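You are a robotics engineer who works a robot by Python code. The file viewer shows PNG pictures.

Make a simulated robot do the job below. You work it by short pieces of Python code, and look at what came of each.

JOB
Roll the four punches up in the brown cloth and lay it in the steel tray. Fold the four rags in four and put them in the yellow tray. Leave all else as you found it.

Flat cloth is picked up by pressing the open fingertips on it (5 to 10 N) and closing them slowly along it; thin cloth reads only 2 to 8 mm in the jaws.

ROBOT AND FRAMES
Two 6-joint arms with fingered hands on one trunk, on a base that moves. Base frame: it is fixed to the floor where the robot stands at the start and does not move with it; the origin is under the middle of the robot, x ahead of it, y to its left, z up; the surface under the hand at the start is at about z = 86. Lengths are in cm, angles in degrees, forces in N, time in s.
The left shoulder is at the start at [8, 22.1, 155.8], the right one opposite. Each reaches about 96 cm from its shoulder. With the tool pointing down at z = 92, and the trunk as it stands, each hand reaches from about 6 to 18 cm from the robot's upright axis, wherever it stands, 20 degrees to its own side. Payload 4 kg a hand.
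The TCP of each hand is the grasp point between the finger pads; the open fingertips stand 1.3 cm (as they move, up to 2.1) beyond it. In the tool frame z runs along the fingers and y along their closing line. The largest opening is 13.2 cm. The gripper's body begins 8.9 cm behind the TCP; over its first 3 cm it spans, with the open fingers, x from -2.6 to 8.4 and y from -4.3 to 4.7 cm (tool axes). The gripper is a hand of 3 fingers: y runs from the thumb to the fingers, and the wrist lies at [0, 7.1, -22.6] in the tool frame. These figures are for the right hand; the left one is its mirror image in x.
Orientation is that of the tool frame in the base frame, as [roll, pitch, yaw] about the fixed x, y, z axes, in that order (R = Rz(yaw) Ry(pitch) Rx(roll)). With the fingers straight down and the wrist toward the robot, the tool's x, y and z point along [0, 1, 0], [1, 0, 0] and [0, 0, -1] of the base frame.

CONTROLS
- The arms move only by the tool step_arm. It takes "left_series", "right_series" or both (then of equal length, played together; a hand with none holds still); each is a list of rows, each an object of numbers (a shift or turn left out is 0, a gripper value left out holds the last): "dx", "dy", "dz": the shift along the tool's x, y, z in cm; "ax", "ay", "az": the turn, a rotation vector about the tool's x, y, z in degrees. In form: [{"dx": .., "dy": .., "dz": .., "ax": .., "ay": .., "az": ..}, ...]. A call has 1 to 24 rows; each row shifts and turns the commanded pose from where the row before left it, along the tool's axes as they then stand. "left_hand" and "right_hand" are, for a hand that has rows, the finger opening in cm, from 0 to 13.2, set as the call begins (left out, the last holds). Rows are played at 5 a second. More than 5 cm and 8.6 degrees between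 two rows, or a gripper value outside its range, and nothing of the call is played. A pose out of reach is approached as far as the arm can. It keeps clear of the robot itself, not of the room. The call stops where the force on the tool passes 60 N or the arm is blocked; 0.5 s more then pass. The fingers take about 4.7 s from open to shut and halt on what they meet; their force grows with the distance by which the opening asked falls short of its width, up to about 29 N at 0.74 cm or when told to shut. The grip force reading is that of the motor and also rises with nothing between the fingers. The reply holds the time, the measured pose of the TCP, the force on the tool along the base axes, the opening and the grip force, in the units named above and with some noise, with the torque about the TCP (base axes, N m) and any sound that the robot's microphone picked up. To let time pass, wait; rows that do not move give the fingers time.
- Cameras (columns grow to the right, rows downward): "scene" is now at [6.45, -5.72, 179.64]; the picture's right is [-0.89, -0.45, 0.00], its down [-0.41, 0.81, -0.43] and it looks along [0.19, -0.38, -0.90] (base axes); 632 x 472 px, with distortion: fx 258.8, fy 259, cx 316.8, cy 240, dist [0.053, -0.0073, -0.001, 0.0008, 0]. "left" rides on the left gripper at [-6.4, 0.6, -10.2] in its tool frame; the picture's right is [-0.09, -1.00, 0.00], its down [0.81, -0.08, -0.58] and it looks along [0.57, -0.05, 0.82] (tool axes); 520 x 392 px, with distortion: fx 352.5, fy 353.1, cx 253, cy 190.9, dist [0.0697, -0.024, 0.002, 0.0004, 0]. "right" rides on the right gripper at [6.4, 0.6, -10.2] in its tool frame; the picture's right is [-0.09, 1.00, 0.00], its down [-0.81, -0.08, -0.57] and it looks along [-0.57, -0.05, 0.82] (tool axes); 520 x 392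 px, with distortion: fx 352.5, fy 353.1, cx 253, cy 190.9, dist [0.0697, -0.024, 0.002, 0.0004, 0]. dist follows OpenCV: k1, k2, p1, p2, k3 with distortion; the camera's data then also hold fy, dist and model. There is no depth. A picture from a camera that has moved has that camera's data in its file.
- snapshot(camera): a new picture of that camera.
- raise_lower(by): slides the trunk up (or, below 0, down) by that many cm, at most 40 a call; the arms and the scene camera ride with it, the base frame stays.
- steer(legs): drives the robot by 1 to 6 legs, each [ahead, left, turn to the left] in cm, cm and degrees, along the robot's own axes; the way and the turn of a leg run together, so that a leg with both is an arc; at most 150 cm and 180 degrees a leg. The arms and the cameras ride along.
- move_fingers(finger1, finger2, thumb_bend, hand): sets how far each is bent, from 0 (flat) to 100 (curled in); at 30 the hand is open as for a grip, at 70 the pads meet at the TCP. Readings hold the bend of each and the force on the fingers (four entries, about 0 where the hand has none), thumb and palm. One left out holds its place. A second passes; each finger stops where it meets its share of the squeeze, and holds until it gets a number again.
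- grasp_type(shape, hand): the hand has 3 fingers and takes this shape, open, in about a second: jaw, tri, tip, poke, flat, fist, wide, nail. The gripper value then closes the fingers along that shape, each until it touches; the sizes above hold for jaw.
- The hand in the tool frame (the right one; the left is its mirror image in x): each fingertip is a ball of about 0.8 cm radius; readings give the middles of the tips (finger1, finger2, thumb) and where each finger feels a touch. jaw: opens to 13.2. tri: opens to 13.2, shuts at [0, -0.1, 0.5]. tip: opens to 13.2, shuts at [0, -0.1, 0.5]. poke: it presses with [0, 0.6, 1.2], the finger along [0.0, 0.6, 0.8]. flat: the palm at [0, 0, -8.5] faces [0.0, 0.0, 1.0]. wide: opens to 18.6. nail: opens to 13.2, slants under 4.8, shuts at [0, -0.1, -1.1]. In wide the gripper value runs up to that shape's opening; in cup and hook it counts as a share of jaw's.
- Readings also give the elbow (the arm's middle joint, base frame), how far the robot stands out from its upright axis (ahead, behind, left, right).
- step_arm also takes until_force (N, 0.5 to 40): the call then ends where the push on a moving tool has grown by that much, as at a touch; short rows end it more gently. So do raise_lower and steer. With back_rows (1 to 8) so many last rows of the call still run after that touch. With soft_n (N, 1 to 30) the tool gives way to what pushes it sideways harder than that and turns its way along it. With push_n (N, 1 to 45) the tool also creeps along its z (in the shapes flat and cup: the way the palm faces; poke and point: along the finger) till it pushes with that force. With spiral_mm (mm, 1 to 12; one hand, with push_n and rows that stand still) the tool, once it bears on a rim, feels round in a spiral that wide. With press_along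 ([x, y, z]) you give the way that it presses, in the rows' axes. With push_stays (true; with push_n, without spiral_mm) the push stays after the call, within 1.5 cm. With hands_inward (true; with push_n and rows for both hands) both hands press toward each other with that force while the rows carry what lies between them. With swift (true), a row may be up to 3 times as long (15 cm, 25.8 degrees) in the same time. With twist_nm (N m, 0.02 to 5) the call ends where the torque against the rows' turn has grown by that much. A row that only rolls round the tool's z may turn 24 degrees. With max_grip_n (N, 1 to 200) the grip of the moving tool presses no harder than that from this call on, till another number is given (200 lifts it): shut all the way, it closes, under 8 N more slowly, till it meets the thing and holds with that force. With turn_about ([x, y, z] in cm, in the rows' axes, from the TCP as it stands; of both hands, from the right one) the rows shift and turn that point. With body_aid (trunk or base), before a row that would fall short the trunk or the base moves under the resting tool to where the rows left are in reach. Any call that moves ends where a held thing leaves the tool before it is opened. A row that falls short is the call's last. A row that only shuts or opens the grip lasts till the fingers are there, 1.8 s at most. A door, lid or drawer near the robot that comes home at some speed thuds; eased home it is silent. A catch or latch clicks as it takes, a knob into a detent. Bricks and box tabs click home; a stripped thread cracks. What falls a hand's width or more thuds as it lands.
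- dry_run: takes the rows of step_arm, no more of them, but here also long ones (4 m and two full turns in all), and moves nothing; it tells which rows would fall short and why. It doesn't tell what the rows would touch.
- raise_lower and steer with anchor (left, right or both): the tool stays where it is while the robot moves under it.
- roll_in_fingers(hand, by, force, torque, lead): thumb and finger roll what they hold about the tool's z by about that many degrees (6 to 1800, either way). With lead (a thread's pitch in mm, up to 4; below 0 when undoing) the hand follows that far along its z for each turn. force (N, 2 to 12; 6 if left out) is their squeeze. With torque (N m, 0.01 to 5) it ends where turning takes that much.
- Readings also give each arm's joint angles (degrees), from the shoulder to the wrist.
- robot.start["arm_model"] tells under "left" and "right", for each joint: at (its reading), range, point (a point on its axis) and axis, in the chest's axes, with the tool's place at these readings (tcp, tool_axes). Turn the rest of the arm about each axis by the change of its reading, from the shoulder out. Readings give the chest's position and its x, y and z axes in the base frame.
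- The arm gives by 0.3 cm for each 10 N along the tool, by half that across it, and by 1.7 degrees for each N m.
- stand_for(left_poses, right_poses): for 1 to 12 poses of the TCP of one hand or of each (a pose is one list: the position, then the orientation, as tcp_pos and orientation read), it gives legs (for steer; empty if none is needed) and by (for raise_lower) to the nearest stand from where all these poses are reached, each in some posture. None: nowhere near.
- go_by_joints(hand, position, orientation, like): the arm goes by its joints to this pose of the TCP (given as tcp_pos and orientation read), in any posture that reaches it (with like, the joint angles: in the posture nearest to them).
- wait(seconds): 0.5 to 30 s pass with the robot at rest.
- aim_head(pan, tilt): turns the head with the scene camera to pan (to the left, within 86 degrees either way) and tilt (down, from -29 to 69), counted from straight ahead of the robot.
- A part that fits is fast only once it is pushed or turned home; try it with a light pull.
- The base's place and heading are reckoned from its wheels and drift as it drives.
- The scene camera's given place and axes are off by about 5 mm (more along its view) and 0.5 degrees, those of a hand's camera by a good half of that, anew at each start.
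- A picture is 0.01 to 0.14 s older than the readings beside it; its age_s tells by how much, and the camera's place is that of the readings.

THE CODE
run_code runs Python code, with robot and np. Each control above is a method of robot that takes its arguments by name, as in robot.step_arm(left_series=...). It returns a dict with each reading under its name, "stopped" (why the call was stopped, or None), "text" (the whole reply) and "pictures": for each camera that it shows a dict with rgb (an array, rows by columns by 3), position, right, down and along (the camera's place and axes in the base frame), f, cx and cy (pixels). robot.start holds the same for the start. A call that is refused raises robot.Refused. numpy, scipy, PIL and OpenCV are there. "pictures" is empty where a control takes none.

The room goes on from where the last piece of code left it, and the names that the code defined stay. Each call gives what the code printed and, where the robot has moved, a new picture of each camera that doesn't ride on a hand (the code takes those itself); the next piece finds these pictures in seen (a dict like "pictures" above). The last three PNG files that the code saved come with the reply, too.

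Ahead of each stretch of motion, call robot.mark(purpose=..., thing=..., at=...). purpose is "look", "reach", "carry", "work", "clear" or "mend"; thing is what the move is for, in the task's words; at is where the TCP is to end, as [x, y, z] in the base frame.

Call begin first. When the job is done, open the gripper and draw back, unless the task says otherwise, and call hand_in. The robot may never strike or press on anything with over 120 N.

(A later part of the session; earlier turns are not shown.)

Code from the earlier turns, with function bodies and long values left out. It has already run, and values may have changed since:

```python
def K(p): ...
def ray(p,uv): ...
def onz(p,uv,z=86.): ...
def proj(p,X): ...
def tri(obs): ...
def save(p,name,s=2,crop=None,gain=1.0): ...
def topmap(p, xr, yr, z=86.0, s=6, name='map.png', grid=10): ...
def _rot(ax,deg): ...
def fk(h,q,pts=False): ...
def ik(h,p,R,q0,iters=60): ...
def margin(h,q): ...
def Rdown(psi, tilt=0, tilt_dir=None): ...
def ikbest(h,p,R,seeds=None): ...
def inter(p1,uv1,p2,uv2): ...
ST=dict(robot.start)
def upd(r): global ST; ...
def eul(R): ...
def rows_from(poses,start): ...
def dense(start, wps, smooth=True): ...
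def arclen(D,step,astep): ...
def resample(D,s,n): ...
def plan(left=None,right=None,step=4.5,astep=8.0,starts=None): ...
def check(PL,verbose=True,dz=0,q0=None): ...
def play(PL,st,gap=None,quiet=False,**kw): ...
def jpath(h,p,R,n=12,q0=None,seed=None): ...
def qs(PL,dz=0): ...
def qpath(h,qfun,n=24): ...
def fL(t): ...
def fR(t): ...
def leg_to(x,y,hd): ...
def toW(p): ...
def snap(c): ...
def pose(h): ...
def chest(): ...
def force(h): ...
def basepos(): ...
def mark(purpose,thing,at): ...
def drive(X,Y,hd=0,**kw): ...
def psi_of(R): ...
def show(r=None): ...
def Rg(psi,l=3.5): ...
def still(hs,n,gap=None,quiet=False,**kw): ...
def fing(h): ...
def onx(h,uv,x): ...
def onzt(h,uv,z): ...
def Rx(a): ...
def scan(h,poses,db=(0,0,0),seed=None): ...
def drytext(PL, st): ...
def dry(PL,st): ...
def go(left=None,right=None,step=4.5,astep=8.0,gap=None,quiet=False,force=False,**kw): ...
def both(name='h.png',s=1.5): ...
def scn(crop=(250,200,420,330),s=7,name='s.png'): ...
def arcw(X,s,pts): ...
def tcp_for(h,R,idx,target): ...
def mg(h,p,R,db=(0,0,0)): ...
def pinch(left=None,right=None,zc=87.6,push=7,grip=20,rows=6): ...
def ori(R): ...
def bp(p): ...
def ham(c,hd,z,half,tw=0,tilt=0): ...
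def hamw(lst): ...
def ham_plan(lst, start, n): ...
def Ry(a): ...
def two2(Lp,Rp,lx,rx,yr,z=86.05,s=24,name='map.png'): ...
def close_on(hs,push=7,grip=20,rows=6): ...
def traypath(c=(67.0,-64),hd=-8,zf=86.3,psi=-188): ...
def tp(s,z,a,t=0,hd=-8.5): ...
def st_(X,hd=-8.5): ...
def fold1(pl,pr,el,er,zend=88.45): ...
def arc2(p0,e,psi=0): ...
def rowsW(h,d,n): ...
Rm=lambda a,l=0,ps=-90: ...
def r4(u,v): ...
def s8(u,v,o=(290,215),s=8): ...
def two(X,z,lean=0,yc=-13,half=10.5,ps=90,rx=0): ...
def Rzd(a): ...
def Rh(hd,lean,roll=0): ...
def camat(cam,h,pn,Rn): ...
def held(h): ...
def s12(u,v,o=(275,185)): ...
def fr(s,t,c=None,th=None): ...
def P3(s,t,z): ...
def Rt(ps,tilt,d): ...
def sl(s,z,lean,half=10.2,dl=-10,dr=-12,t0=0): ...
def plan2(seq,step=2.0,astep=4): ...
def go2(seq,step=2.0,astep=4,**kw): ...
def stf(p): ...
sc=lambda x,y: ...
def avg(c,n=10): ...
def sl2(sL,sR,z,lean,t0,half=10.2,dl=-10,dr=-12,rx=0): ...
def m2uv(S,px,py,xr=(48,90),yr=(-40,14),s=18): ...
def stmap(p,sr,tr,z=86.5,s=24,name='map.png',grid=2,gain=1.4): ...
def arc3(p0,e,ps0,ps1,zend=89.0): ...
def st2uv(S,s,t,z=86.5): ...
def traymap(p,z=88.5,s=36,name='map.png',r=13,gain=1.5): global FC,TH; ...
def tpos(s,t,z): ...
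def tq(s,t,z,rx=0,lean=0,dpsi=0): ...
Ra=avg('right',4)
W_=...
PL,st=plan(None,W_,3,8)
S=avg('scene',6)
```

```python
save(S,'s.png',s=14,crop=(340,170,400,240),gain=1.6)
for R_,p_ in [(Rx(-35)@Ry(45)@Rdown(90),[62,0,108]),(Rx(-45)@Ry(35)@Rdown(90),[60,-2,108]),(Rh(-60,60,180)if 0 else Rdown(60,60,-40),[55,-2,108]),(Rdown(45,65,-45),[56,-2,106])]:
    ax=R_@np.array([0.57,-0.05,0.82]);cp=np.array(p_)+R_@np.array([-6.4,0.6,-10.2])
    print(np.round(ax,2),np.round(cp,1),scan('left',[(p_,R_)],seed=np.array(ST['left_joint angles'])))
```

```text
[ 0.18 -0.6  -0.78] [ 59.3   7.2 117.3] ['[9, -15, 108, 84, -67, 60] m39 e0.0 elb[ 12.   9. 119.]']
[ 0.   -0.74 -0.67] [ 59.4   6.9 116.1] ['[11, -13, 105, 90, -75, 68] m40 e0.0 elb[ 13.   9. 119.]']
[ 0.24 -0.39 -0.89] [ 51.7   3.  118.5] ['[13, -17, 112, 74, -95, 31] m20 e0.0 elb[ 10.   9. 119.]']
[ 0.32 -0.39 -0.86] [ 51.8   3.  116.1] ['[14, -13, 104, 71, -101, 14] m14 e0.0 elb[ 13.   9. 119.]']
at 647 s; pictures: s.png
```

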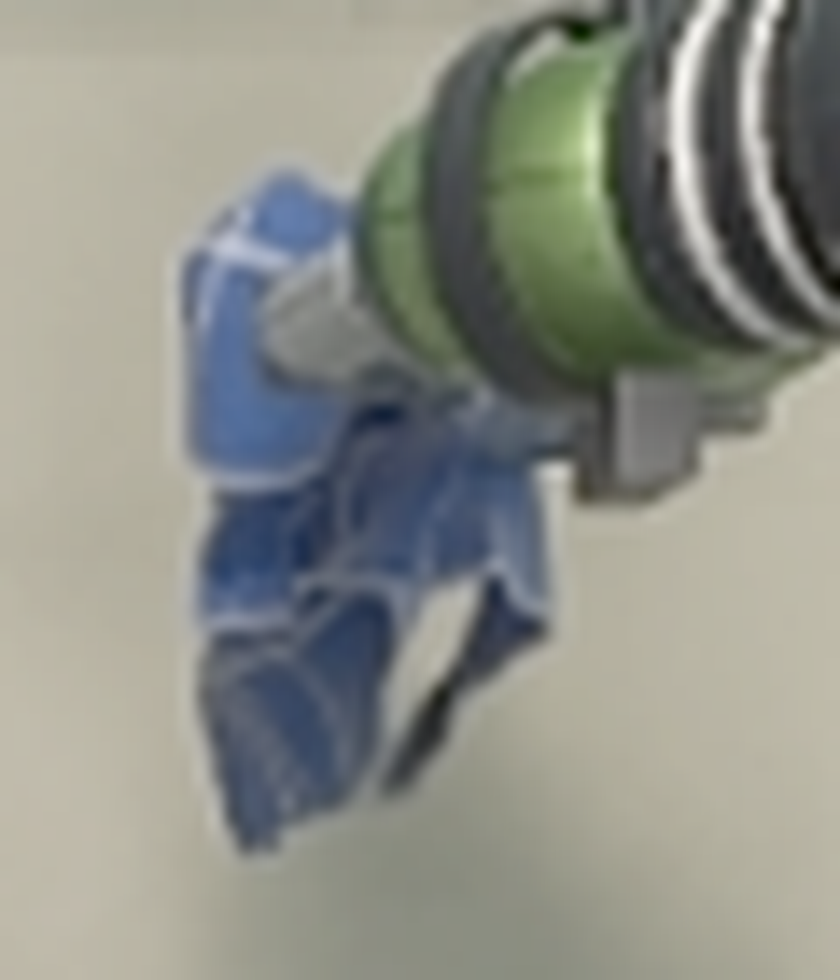

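```python
R_=Rx(-55)@Ry(33)@Rdown(90);p_=[54,-2,105]
PL,st=plan([(p_,R_)],None,3.5,8);print(drytext(PL,st));check(PL)
mark('look','blue rag: find its corners',p_)
go(left=[(p_,R_)],step=3.5,gap={'left':8})
robot.wait(seconds=0.5)
La=avg('left',6);save(np.rot90(La['rgb'],1),'h.png',s=2.3,gain=1.5)
```

```text
every row is in reach
left rows 9 min margin 4 err 0.00 maxjump 7 end q [ 17. -18.   0.  99. 100. -83.  61.]
t=651.1 stop=None
 left [ 53.96  -1.97 104.91] psi 90 z[ 0.54 -0.69 -0.49] F[-1.9   1.74  1.5 ] gap 8.03 grip 0.0
 right [ 57.89 -28.01 116.96] psi -90 z[ 0.34  0.   -0.94] F[ 0.2   0.57 -0.9 ] gap 0.23 grip 21.1
at 652 s; pictures: scene, h.png
```

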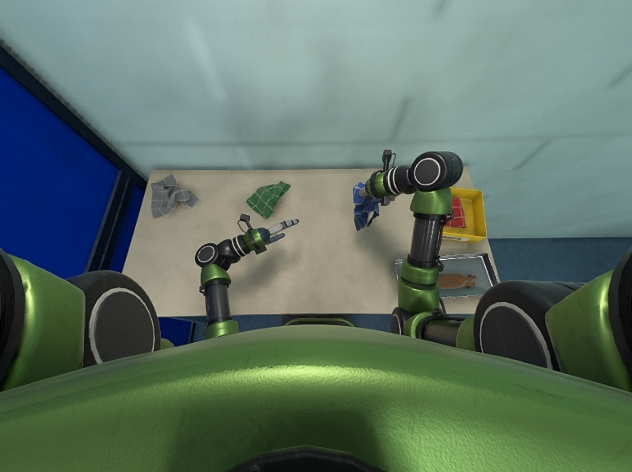

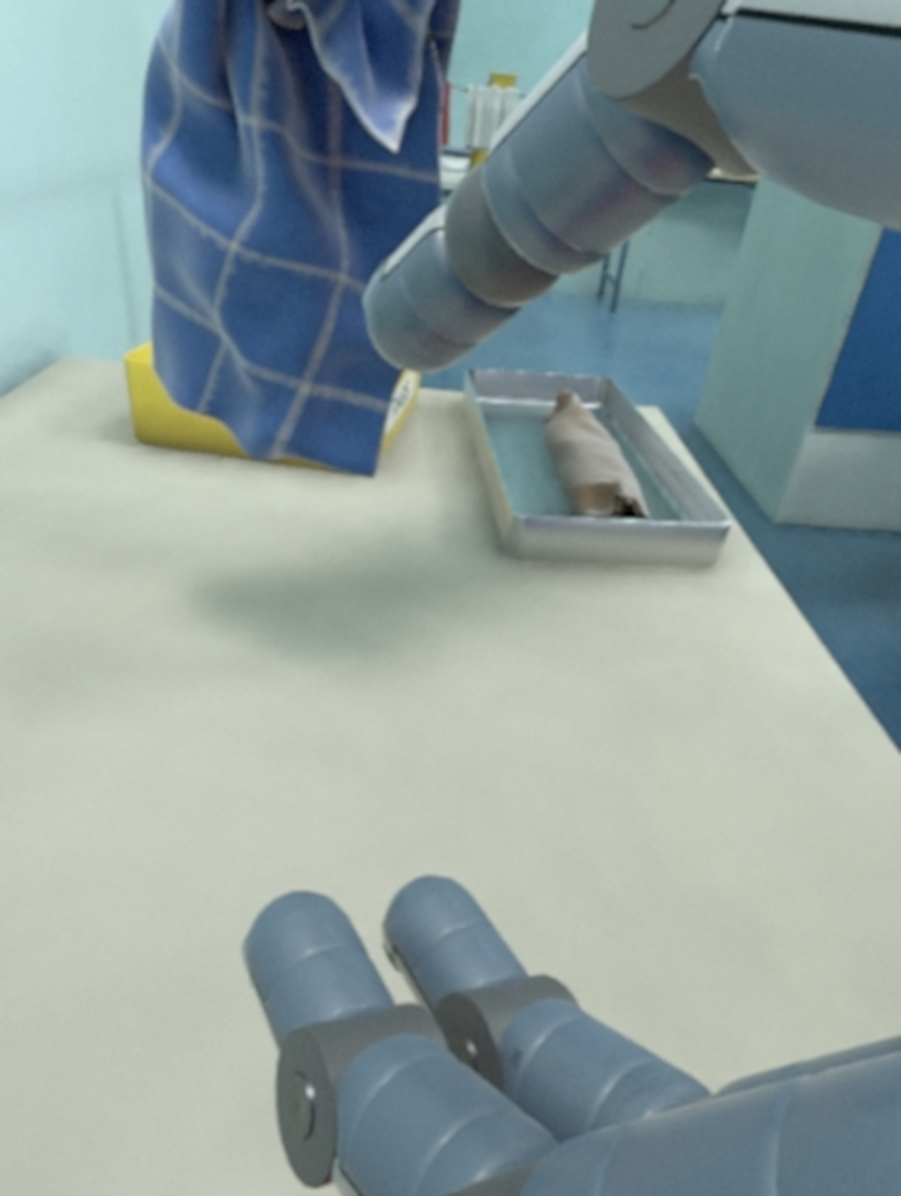

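```python
def rot2uv(x,y,s=2.3): return (519-y/s,x/s)
S=avg('scene',6)
for nm,a,b in [('low',(375,473),(255,850)),('A',(398,150),(205,625)),('A2',(398,150),(300,590))]:
    X,e=tri([(La,rot2uv(*a)),(S,(340+b[0]/14,170+b[1]/14))]);print(nm,X.round(1),np.round(e,2))
def ony(p,uv,y):
    d=ray(p,uv)[0];o=np.array(p['position']);return o+d*(y-o[1])/d[1]
for a in [(375,473),(260,460),(165,400),(145,100),(440,40),(398,150)]: print(a,ony(La,rot2uv(*a),-27).round(1))
```

```text
low [ 55.7 -26.4  96.8] [0.03 0.03]
A [ 55.3 -23.4 109.5] [0.07 0.07]
A2 [ 55.8 -25.4 109.6] [0.43 0.43]
(375, 473) [ 55.8 -27.   96.5]
(260, 460) [ 61.  -27.   96.6]
(165, 400) [ 65. -27.  99.]
(145, 100) [ 64.6 -27.  110. ]
(440, 40) [ 54.2 -27.  112.7]
(398, 150) [ 55.5 -27.  109.3]
at 652 s; pictures: none, as the robot has not moved
```

```python
Rw=[([57,-29.5,109],Rdown(-90,12,0)),([56.5,-29,105.3],Rdown(-90,7,0)),([56.3,-25,104.2],Rdown(-90,5,0)),([56.2,-20,103.2],Rdown(-90,3,0)),([56,-14.5,100.5],Rdown(-90,1,0)),([56,-9.5,96.5],Rx(8)@Rdown(-90)),([56,-5.5,93],Rx(16)@Rdown(-90))]
Lw=[([52,22,104],Rx(-50)@Ry(30)@Rdown(90))]
PLr,_=plan(None,Rw,1.8,5);n=len(PLr['right']);st={h:pose(h) for h in('left','right')}
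D=dense(st['left'],Lw);Ls=resample(D,arclen(D,4.5,8),10);PL={'left':Ls+[Ls[-1]]*(n-10),'right':PLr['right']}
print(n,drytext(PL,st));check(PL)
mark('mend','blue rag: lay the strip on the bench',Rw[-1][0])
play(PL,st)
S=avg('scene',6);topmap(S,(40,80),(-40,14),s=18,name='map.png',grid=10)
Lp,Rp=both()
```

```text
22 left hand would fall short: row 8, 9, 10 (row 8: joint 5 at its end (1 is at the shoulder); short by 1.0 cm and 0.0 degrees; the last pose is in reach with the trunk moved by -25.0 cm; with body_aid the robot looks for a place from which the rows are in reach)
left rows 22 min margin 0 err 4.25 maxjump 5 end q [  54.    2.    0.   81.   90. -115.   66.]
right rows 22 min margin 8 err 0.00 maxjump 4 end q [-22.   6.   0.  80.  55. -69.  99.]
t=653.9 stop=None
 left [ 52.48  16.25 104.17] psi 91 z[ 0.51 -0.67 -0.54] F[-1.56  1.32  1.4 ] gap 8.03 grip 0.1
 right [ 56.42 -26.72 104.73] psi -90 z[ 0.11 -0.   -0.99] F[ 0.05  0.09 -0.2 ] gap 0.23 grip 22.6
at 655 s; pictures: scene, map.png, h.png
```

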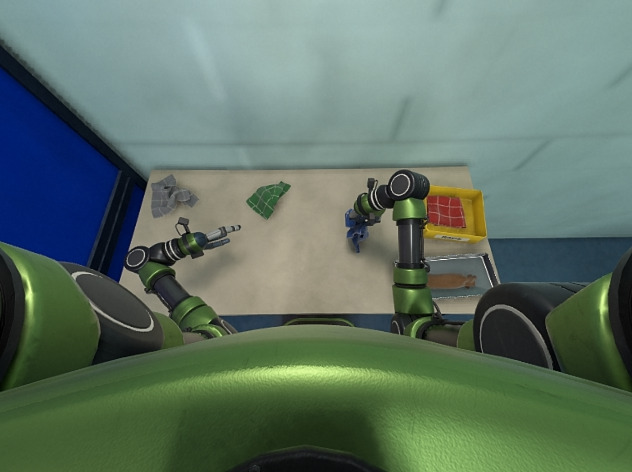

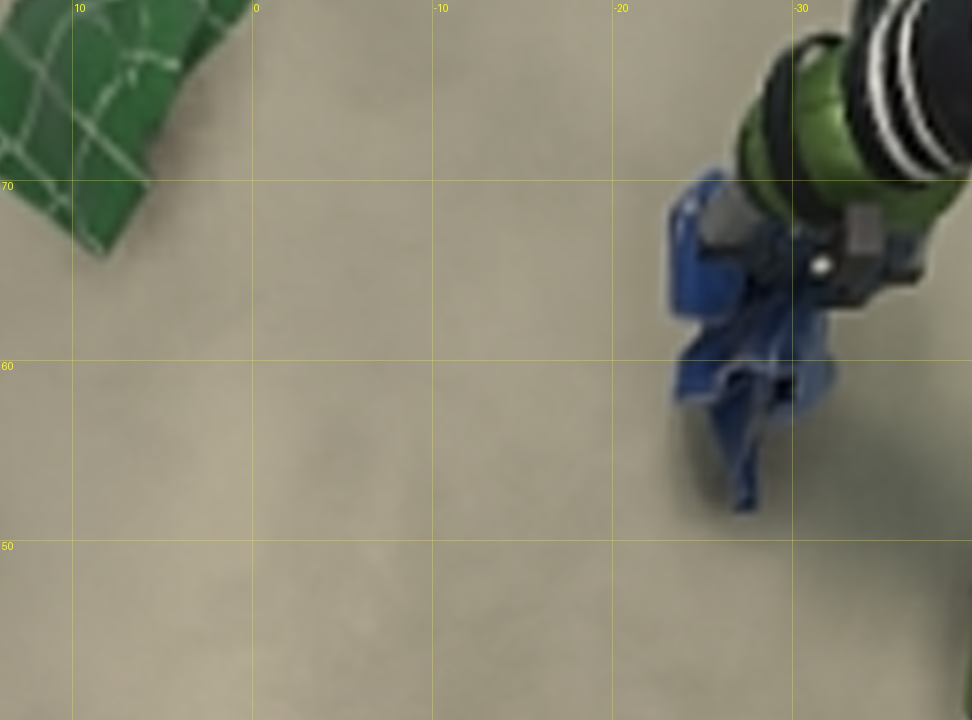

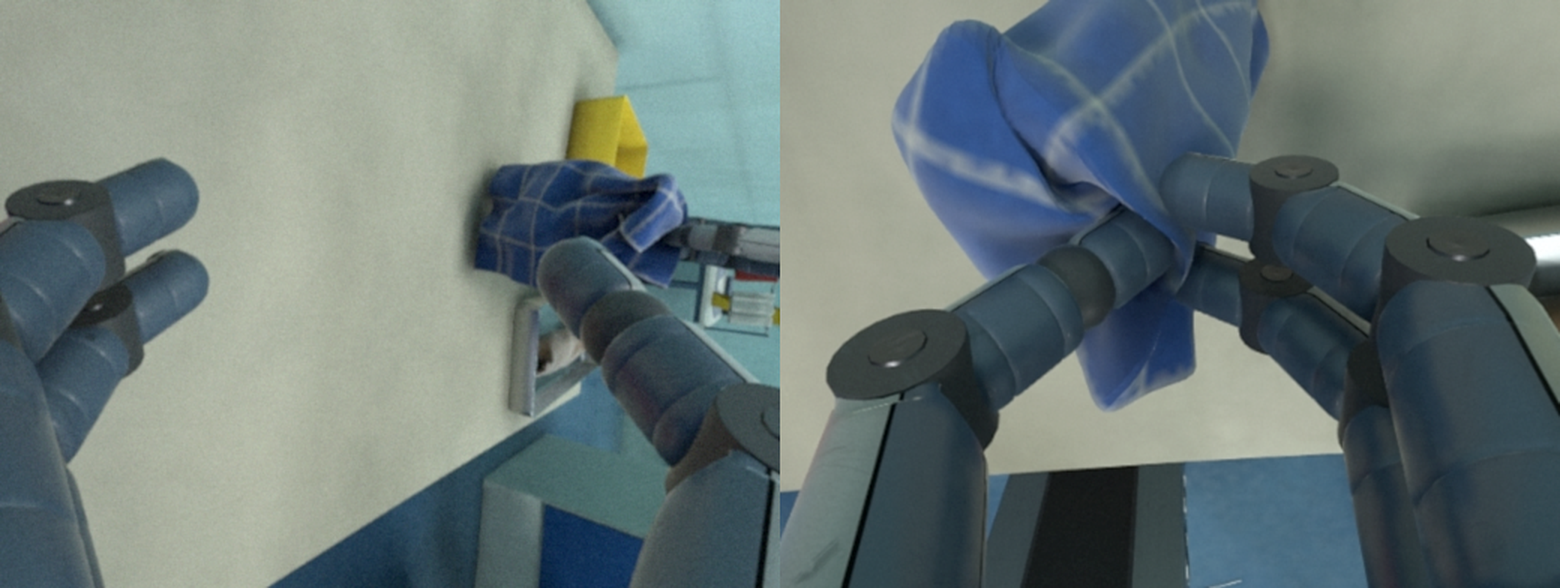

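```python
Rw=[([56.2,-21,103.4],Rdown(-90,3,0)),([56,-15.5,100.8],Rdown(-90,1,0)),([56,-10.5,96.8],Rx(8)@Rdown(-90)),([56,-6.5,93.3],Rx(16)@Rdown(-90))]
go(right=Rw,step=1.8,astep=5)
S=avg('scene',6);topmap(S,(40,80),(-40,14),s=18,name='map.png',grid=10)
Lp,Rp=both()
```

```text
t=658.7 stop=None
 left [ 52.5   16.28 104.17] psi 91 z[ 0.51 -0.67 -0.54] F[-1.68  1.5   1.3 ] gap 8.03 grip 0.0
 right [55.98 -6.49 93.4 ] psi -90 z[-0.01  0.27 -0.96] F[0.16 0.71 0.2 ] gap 0.23 grip 21.9
at 659 s; pictures: scene, map.png, h.png
```

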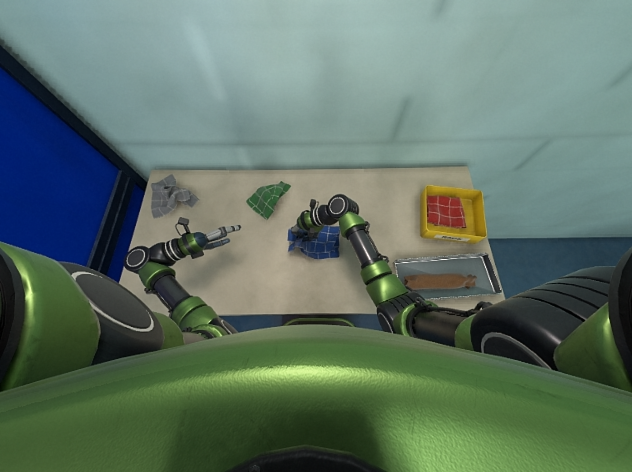

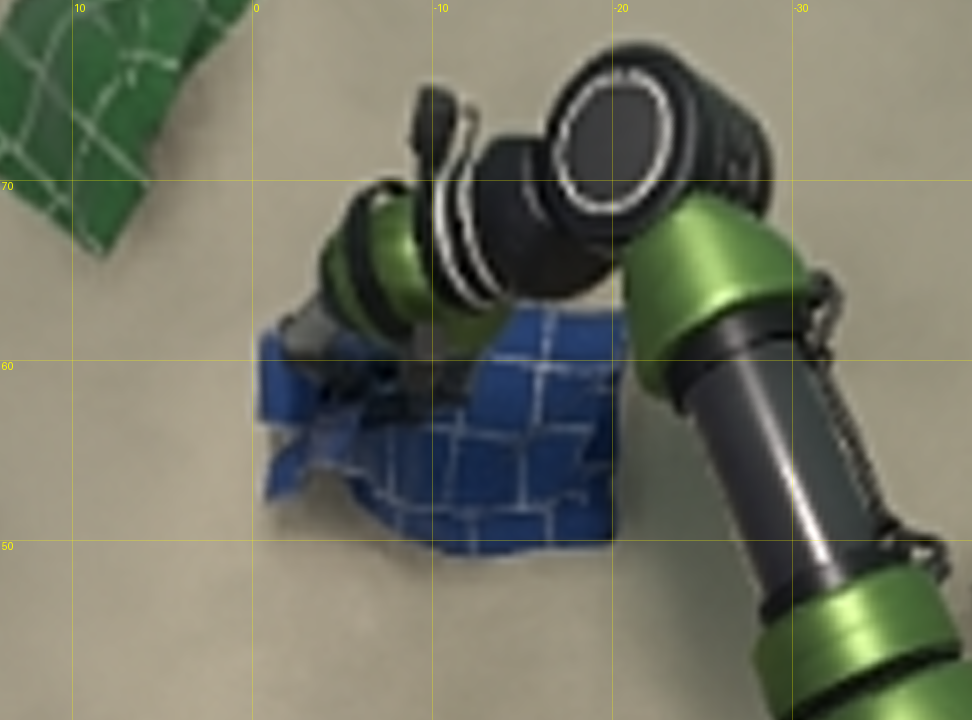

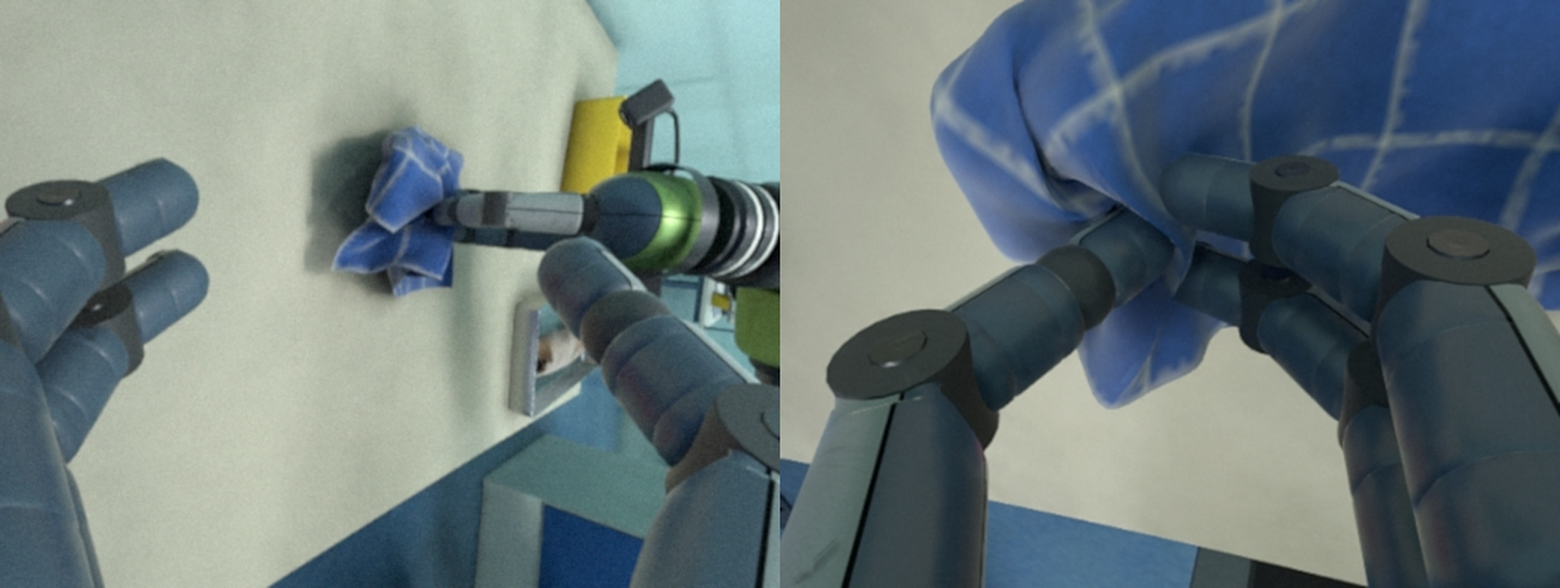

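```python
go(right=[([56,-5.3,91],Rx(16)@Rdown(-90)),([56,-5.6,89.2],Rx(6)@Rdown(-90))],step=1.3,quiet=True)
still(['right'],5,gap={'right':3.2},quiet=True)
Rw=[([56,-5.6,92.5],Rx(3)@Rdown(-90)),([56.5,-13,96],Rdown(-90,3,0)),([57,-22,96],Rdown(-90,3,0))]
mark('reach','blue rag: the tidy end',[56,-19,90])
go(right=Rw,step=2.5)
S=avg('scene',8);topmap(S,(42,72),(-30,8),s=28,name='map.png',grid=5)
Lp,Rp=both()
```

```text
t=664.4 stop=None
 left [ 52.5   16.23 104.19] psi 91 z[ 0.51 -0.67 -0.54] F[-1.79  1.11  0.8 ] gap 8.03 grip 0.0
 right [ 56.94 -22.04  95.99] psi -90 z[ 0.05  0.01 -1.  ] F[-0.05  0.94  0.1 ] gap 3.31 grip 0.1
at 664 s; pictures: scene, map.png, h.png
```

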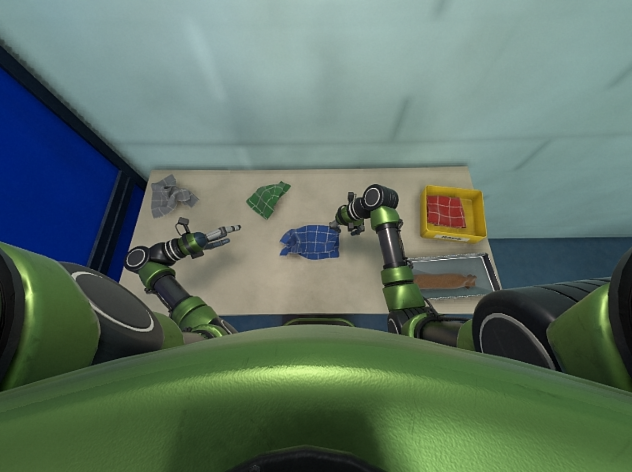

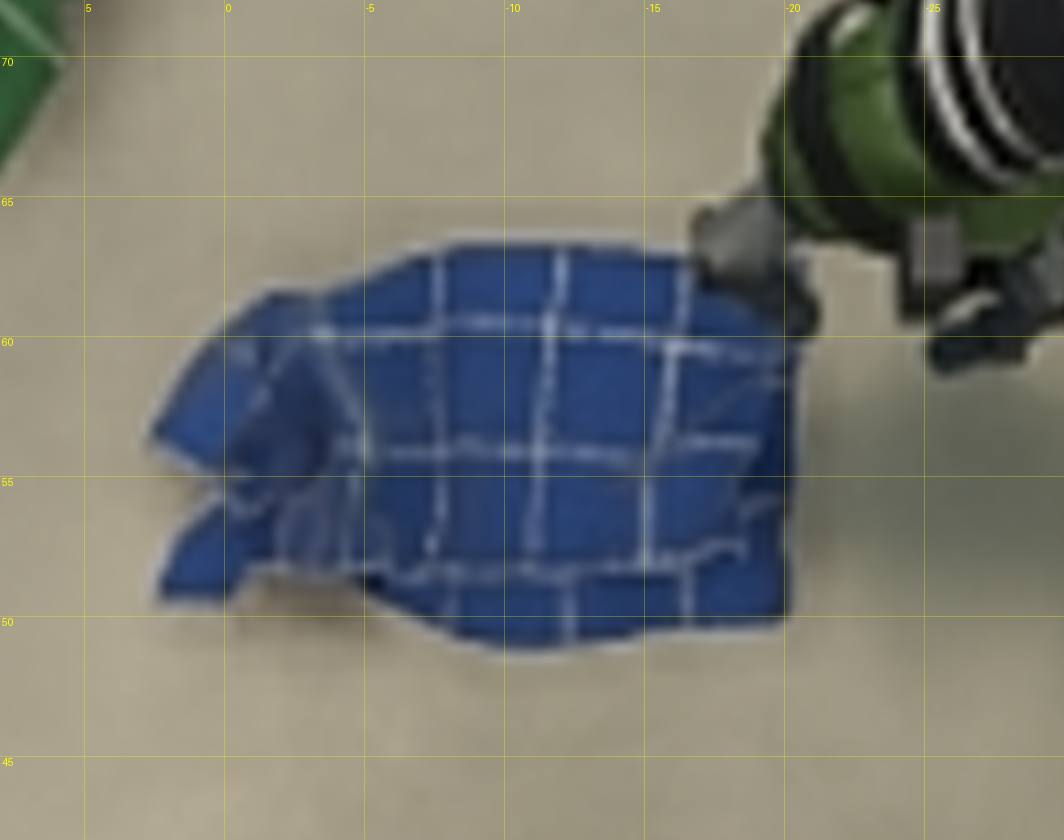

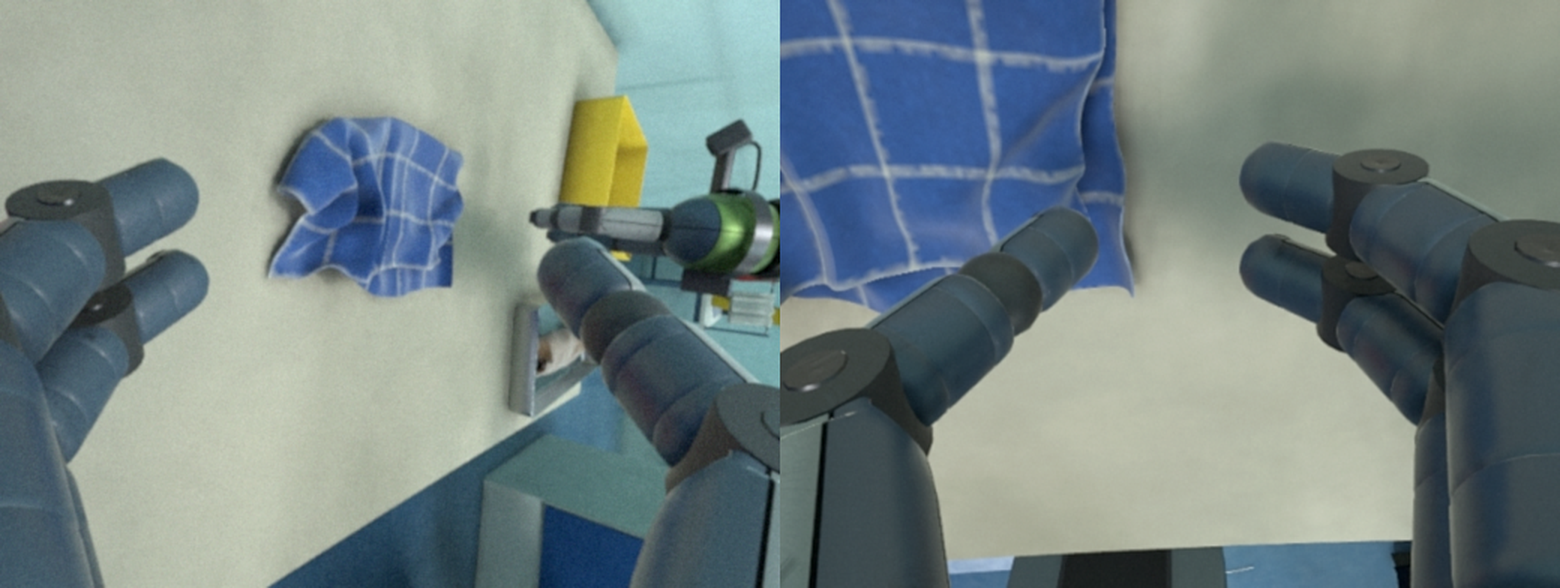

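```python
go(right=[([57,-17.2,91],Rdown(-90))],step=2,gap={'right':2.3})
Ra=avg('right',5);save(Ra,'h.png',s=2.2,gain=1.4);topmap(Ra,(46,66),(-26,-8),z=86.6,s=40,name='map.png',grid=2)
```

```text
t=665.8 stop=None
 left [ 52.51  16.26 104.17] psi 91 z[ 0.51 -0.67 -0.54] F[-2.4   1.44  0.4 ] gap 8.03 grip 0.0
 right [ 57.12 -17.18  91.01] psi -90 z[ 0.   -0.01 -1.  ] F[-0.2   0.46  0.3 ] gap 2.32 grip 0.2
at 666 s; pictures: scene, h.png, map.png
```

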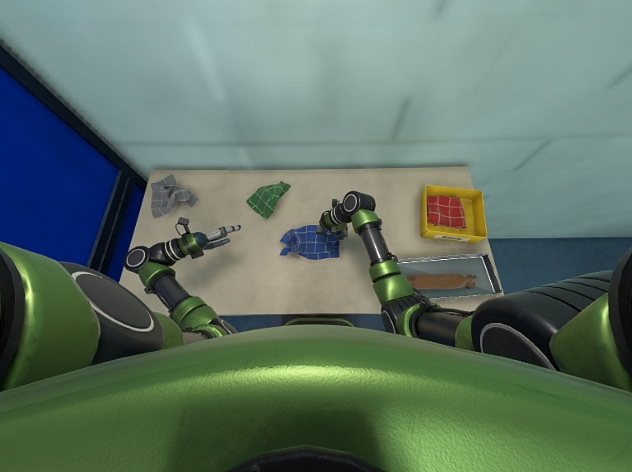

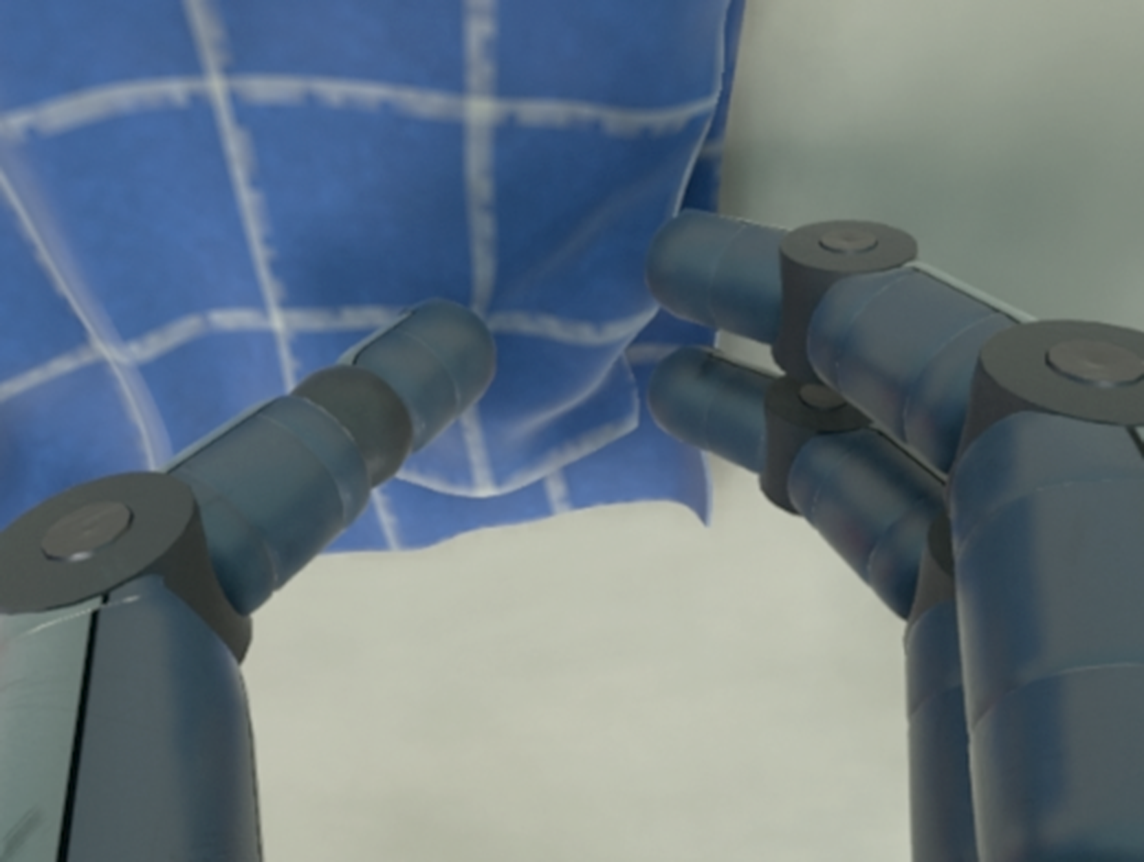

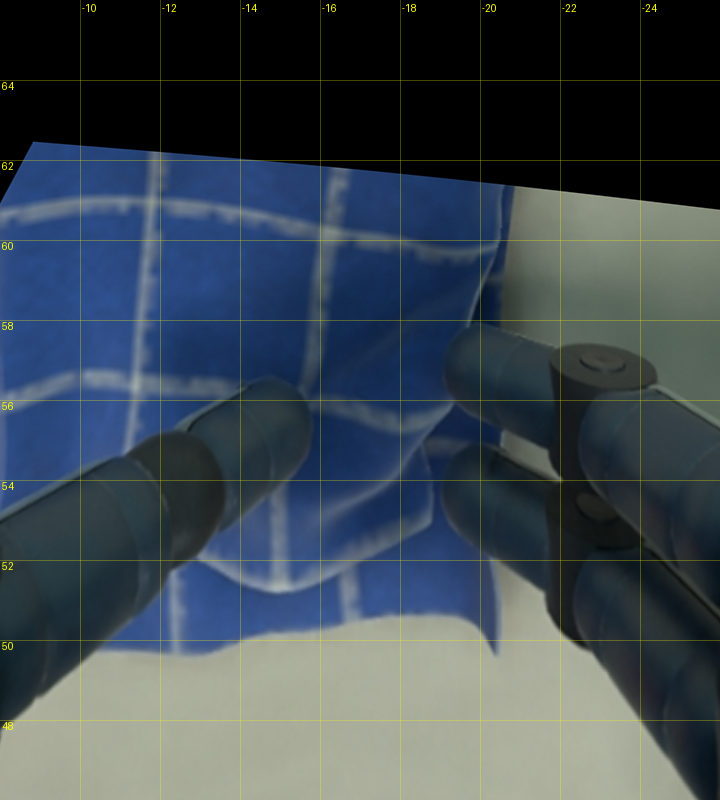

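```python
pinch(right=([57.0,-16.5],Rdown(-90)),rows=6);print('held',held('right'))
Rw=[([57,-15.5,92],Rdown(-90,1,0)),([57,-12.5,99],Rdown(-90,4,0)),([57,-10.5,106],Rdown(-90,7,0)),([57,-10.5,113],Rdown(-90,10,0))]
PL,st=plan(None,Rw,2.5,8);print(drytext(PL,st));check(PL)
if held('right')>1.1:
    mark('carry','blue rag to the yellow tray',tp(-3,90,0)[0])
    go(right=Rw,step=2.5);robot.wait(seconds=0.6)
    S=avg('scene',6);save(S,'s.png',s=10,crop=(280,170,360,260),gain=1.5)
    La=avg('left',6);save(np.rot90(La['rgb'],1),'h.png',s=2.3,gain=1.5)
    Rp=snap('right');save(Rp,'h2.png',s=1.6,gain=1.3);print(held('right'))
```

```text
pressed {'right': (array([ 57.06, -16.51,  87.61]), array([-1.14, -0.4 ,  6.4 ]))}
t=673.3 stop=None
 left [ 52.48  16.25 104.19] psi 91 z[ 0.51 -0.67 -0.54] F[-1.46  1.49  0.9 ] gap 8.03 grip 0.1
 right [ 57.07 -16.45  87.58] psi -90 z[-0.  0. -1.] F[ 0.58 -1.01  6.2 ] gap 0.00 grip 20.0
held 1.05
every row is in reach
right rows 11 min margin 20 err 0.00 maxjump 5 end q [-25.   7.   0. 117.  32. -95. 122.]
at 673 s; pictures: scene
```

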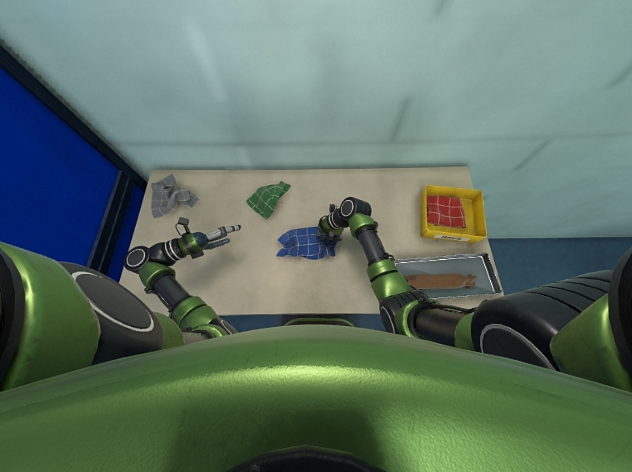

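```python
go(right=[([57,-15.7,91.8],Rdown(-90,1,0))],step=1.5)
S=avg('scene',6);save(S,'s.png',s=12,crop=(275,205,360,270),gain=1.6)
Lp,Rp=both();print(held('right'))
```

```text
t=674.5 stop=None
 left [ 52.5   16.25 104.18] psi 91 z[ 0.51 -0.67 -0.54] F[-2.49  1.49  0.5 ] gap 8.03 grip 0.1
 right [ 56.95 -15.74  91.54] psi -90 z[ 0.01 -0.   -1.  ] F[-0.05 -0.09  0.  ] gap 0.00 grip 20.0
0.91
at 674 s; pictures: scene, s.png, h.png
```

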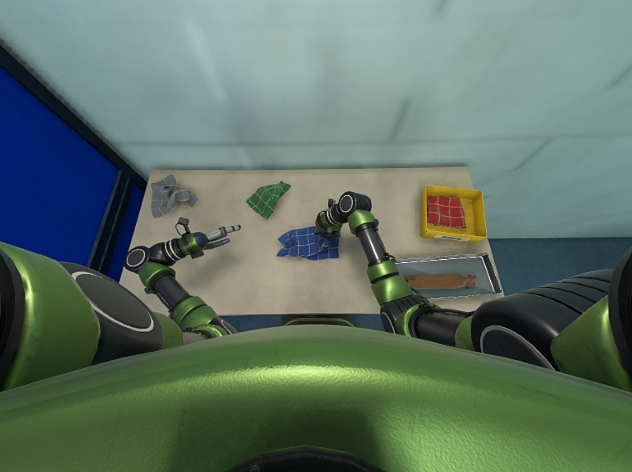

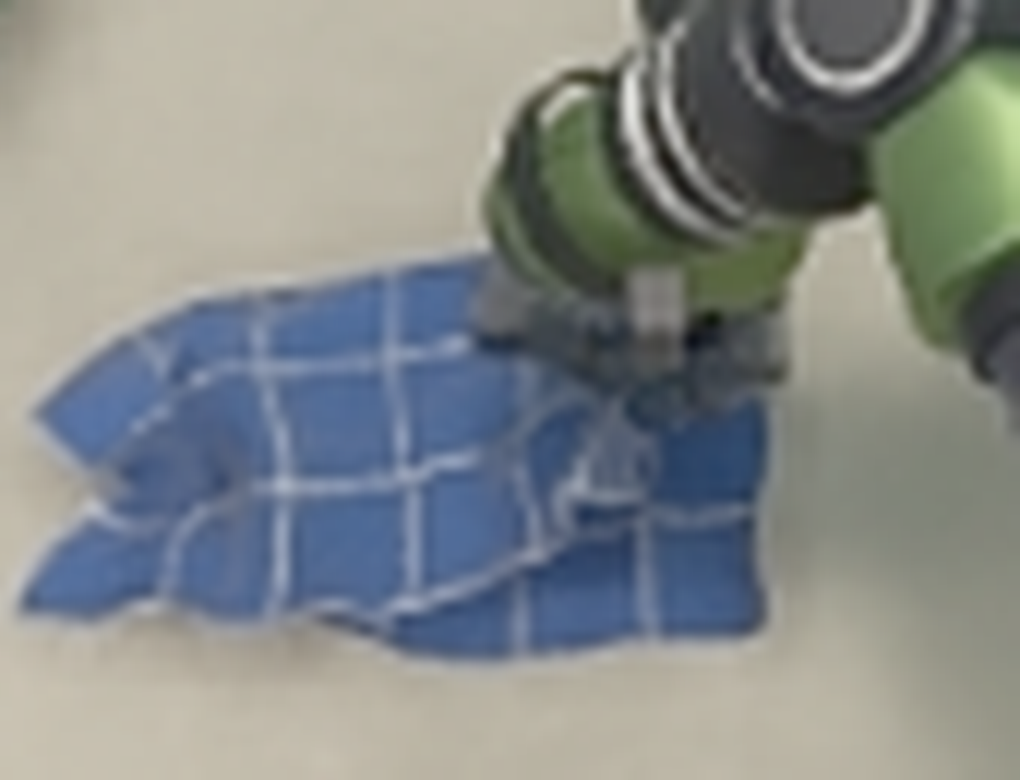

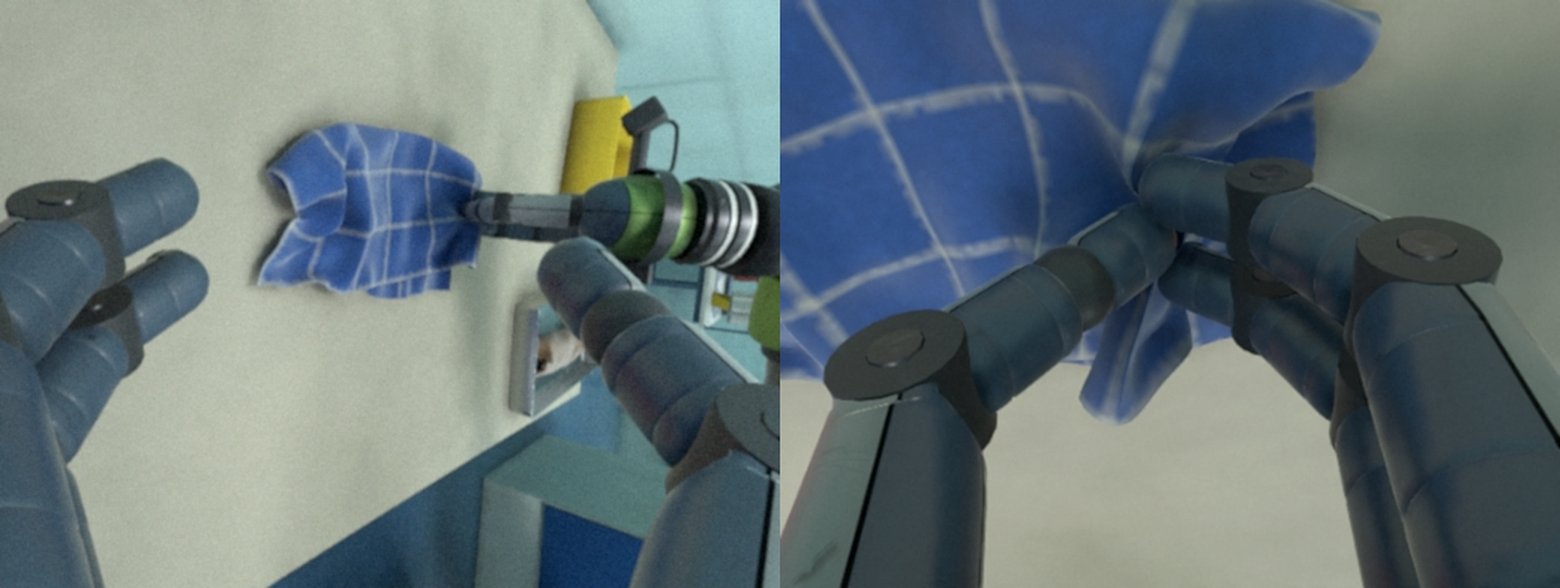

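```python
mark('mend','blue rag: pinch both layers',[56.2,-17,87.6])
go(right=[([56.1,-17.6,90.6],Rdown(-90)),([56.0,-17.0,88.6],Rdown(-90))],step=1.0,quiet=True)
still(['right'],6,gap={'right':3.4})
Ra=avg('right',5);save(Ra,'h.png',s=2.2,gain=1.4);topmap(Ra,(46,66),(-26,-8),z=86.4,s=40,name='map.png',grid=2)
S=avg('scene',6);save(S,'s.png',s=12,crop=(275,205,360,270),gain=1.6)
```

```text
t=678.0 stop=None
 left [ 52.5   16.25 104.18] psi 91 z[ 0.51 -0.67 -0.54] F[-1.69  1.28  1.  ] gap 8.03 grip 0.2
 right [ 56.05 -17.03  88.62] psi -90 z[ 0. -0. -1.] F[ 0.09 -0.05  0.2 ] gap 3.51 grip 0.1
at 678 s; pictures: scene, h.png, map.png, s.png
```

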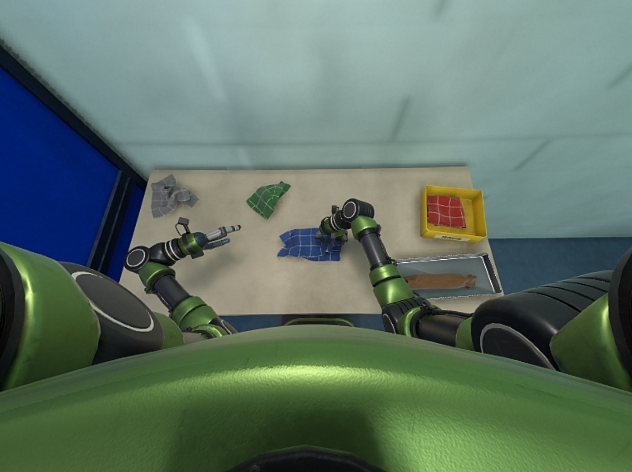

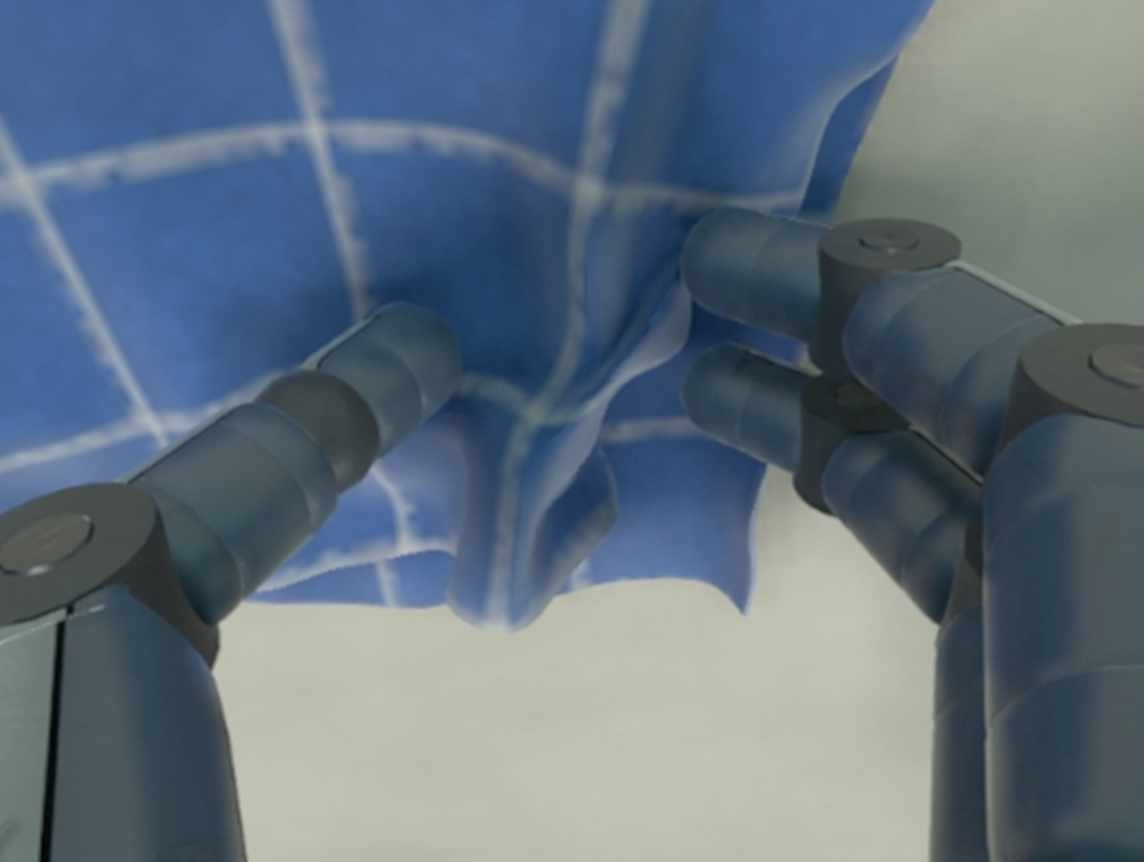

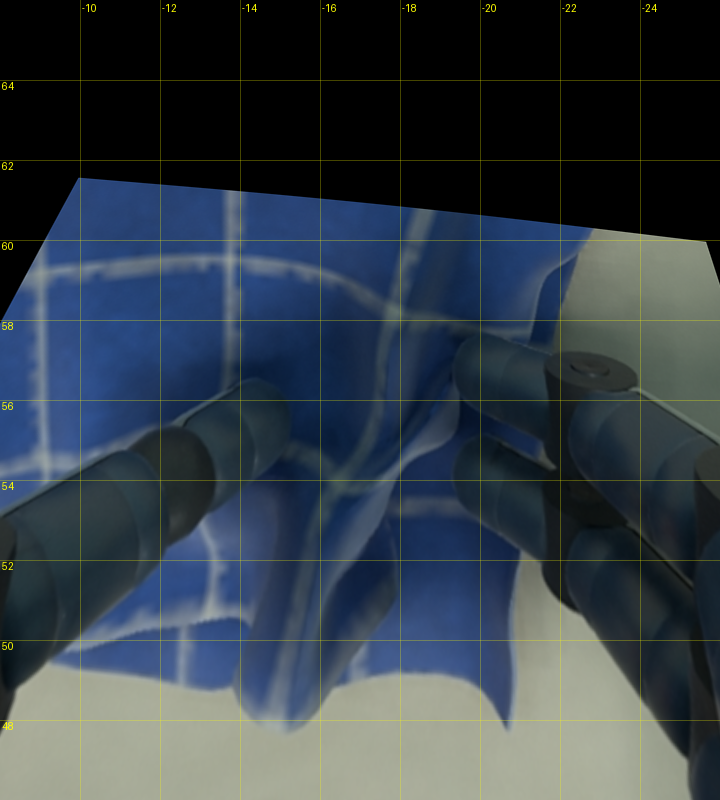

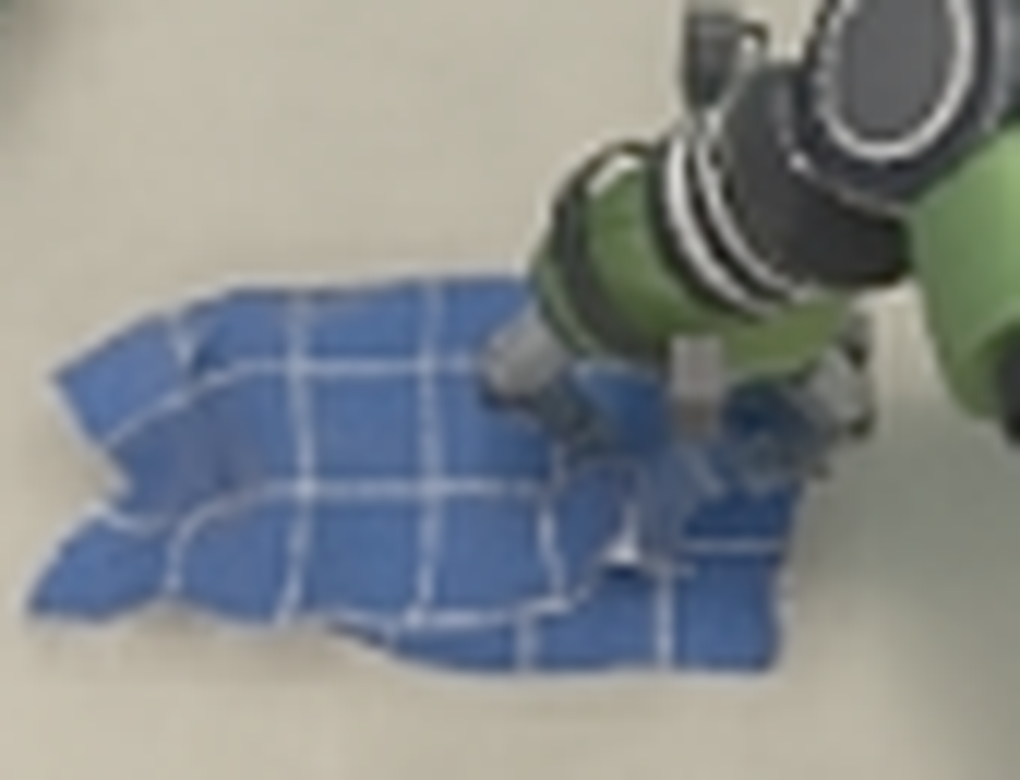

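```python
go(right=[([55.8,-17.2,86.9],Rdown(-90))],step=0.25,until_force=3,quiet=True)
close_on(['right'],push=7,grip=22,rows=7);print('held',held('right'))
go(right=[([55.8,-16.2,92],Rdown(-90,1,0))],step=1.5)
S=avg('scene',6);save(S,'s.png',s=12,crop=(275,205,360,270),gain=1.6)
Lp,Rp=both();print(held('right'))
```

```text
pressed {'right': (array([ 55.9 , -17.09,  87.54]), array([-1.2 , -0.93,  6.6 ]), [0.0, 0.1, 0.1, 0.0, 0.0, 0.0])}
t=685.1 stop=None
 left [ 52.47  16.26 104.18] psi 91 z[ 0.51 -0.67 -0.54] F[-1.87  1.38  0.7 ] gap 8.03 grip 0.1
 right [ 55.91 -17.08  87.52] psi -90 z[ 0. -0. -1.] F[0.46 0.2  7.5 ] gap 0.17 grip 22.3
held 1.58
t=686.5 stop=None
 left [ 52.5   16.25 104.18] psi 91 z[ 0.51 -0.67 -0.54] F[-2.19  1.21  0.9 ] gap 8.03 grip 0.0
 right [ 55.78 -16.25  91.68] psi -90 z[ 0.01 -0.   -1.  ] F[-0.01 -0.22 -0.5 ] gap 0.06 grip 22.4
1.25
at 686 s; pictures: scene, s.png, h.png
```

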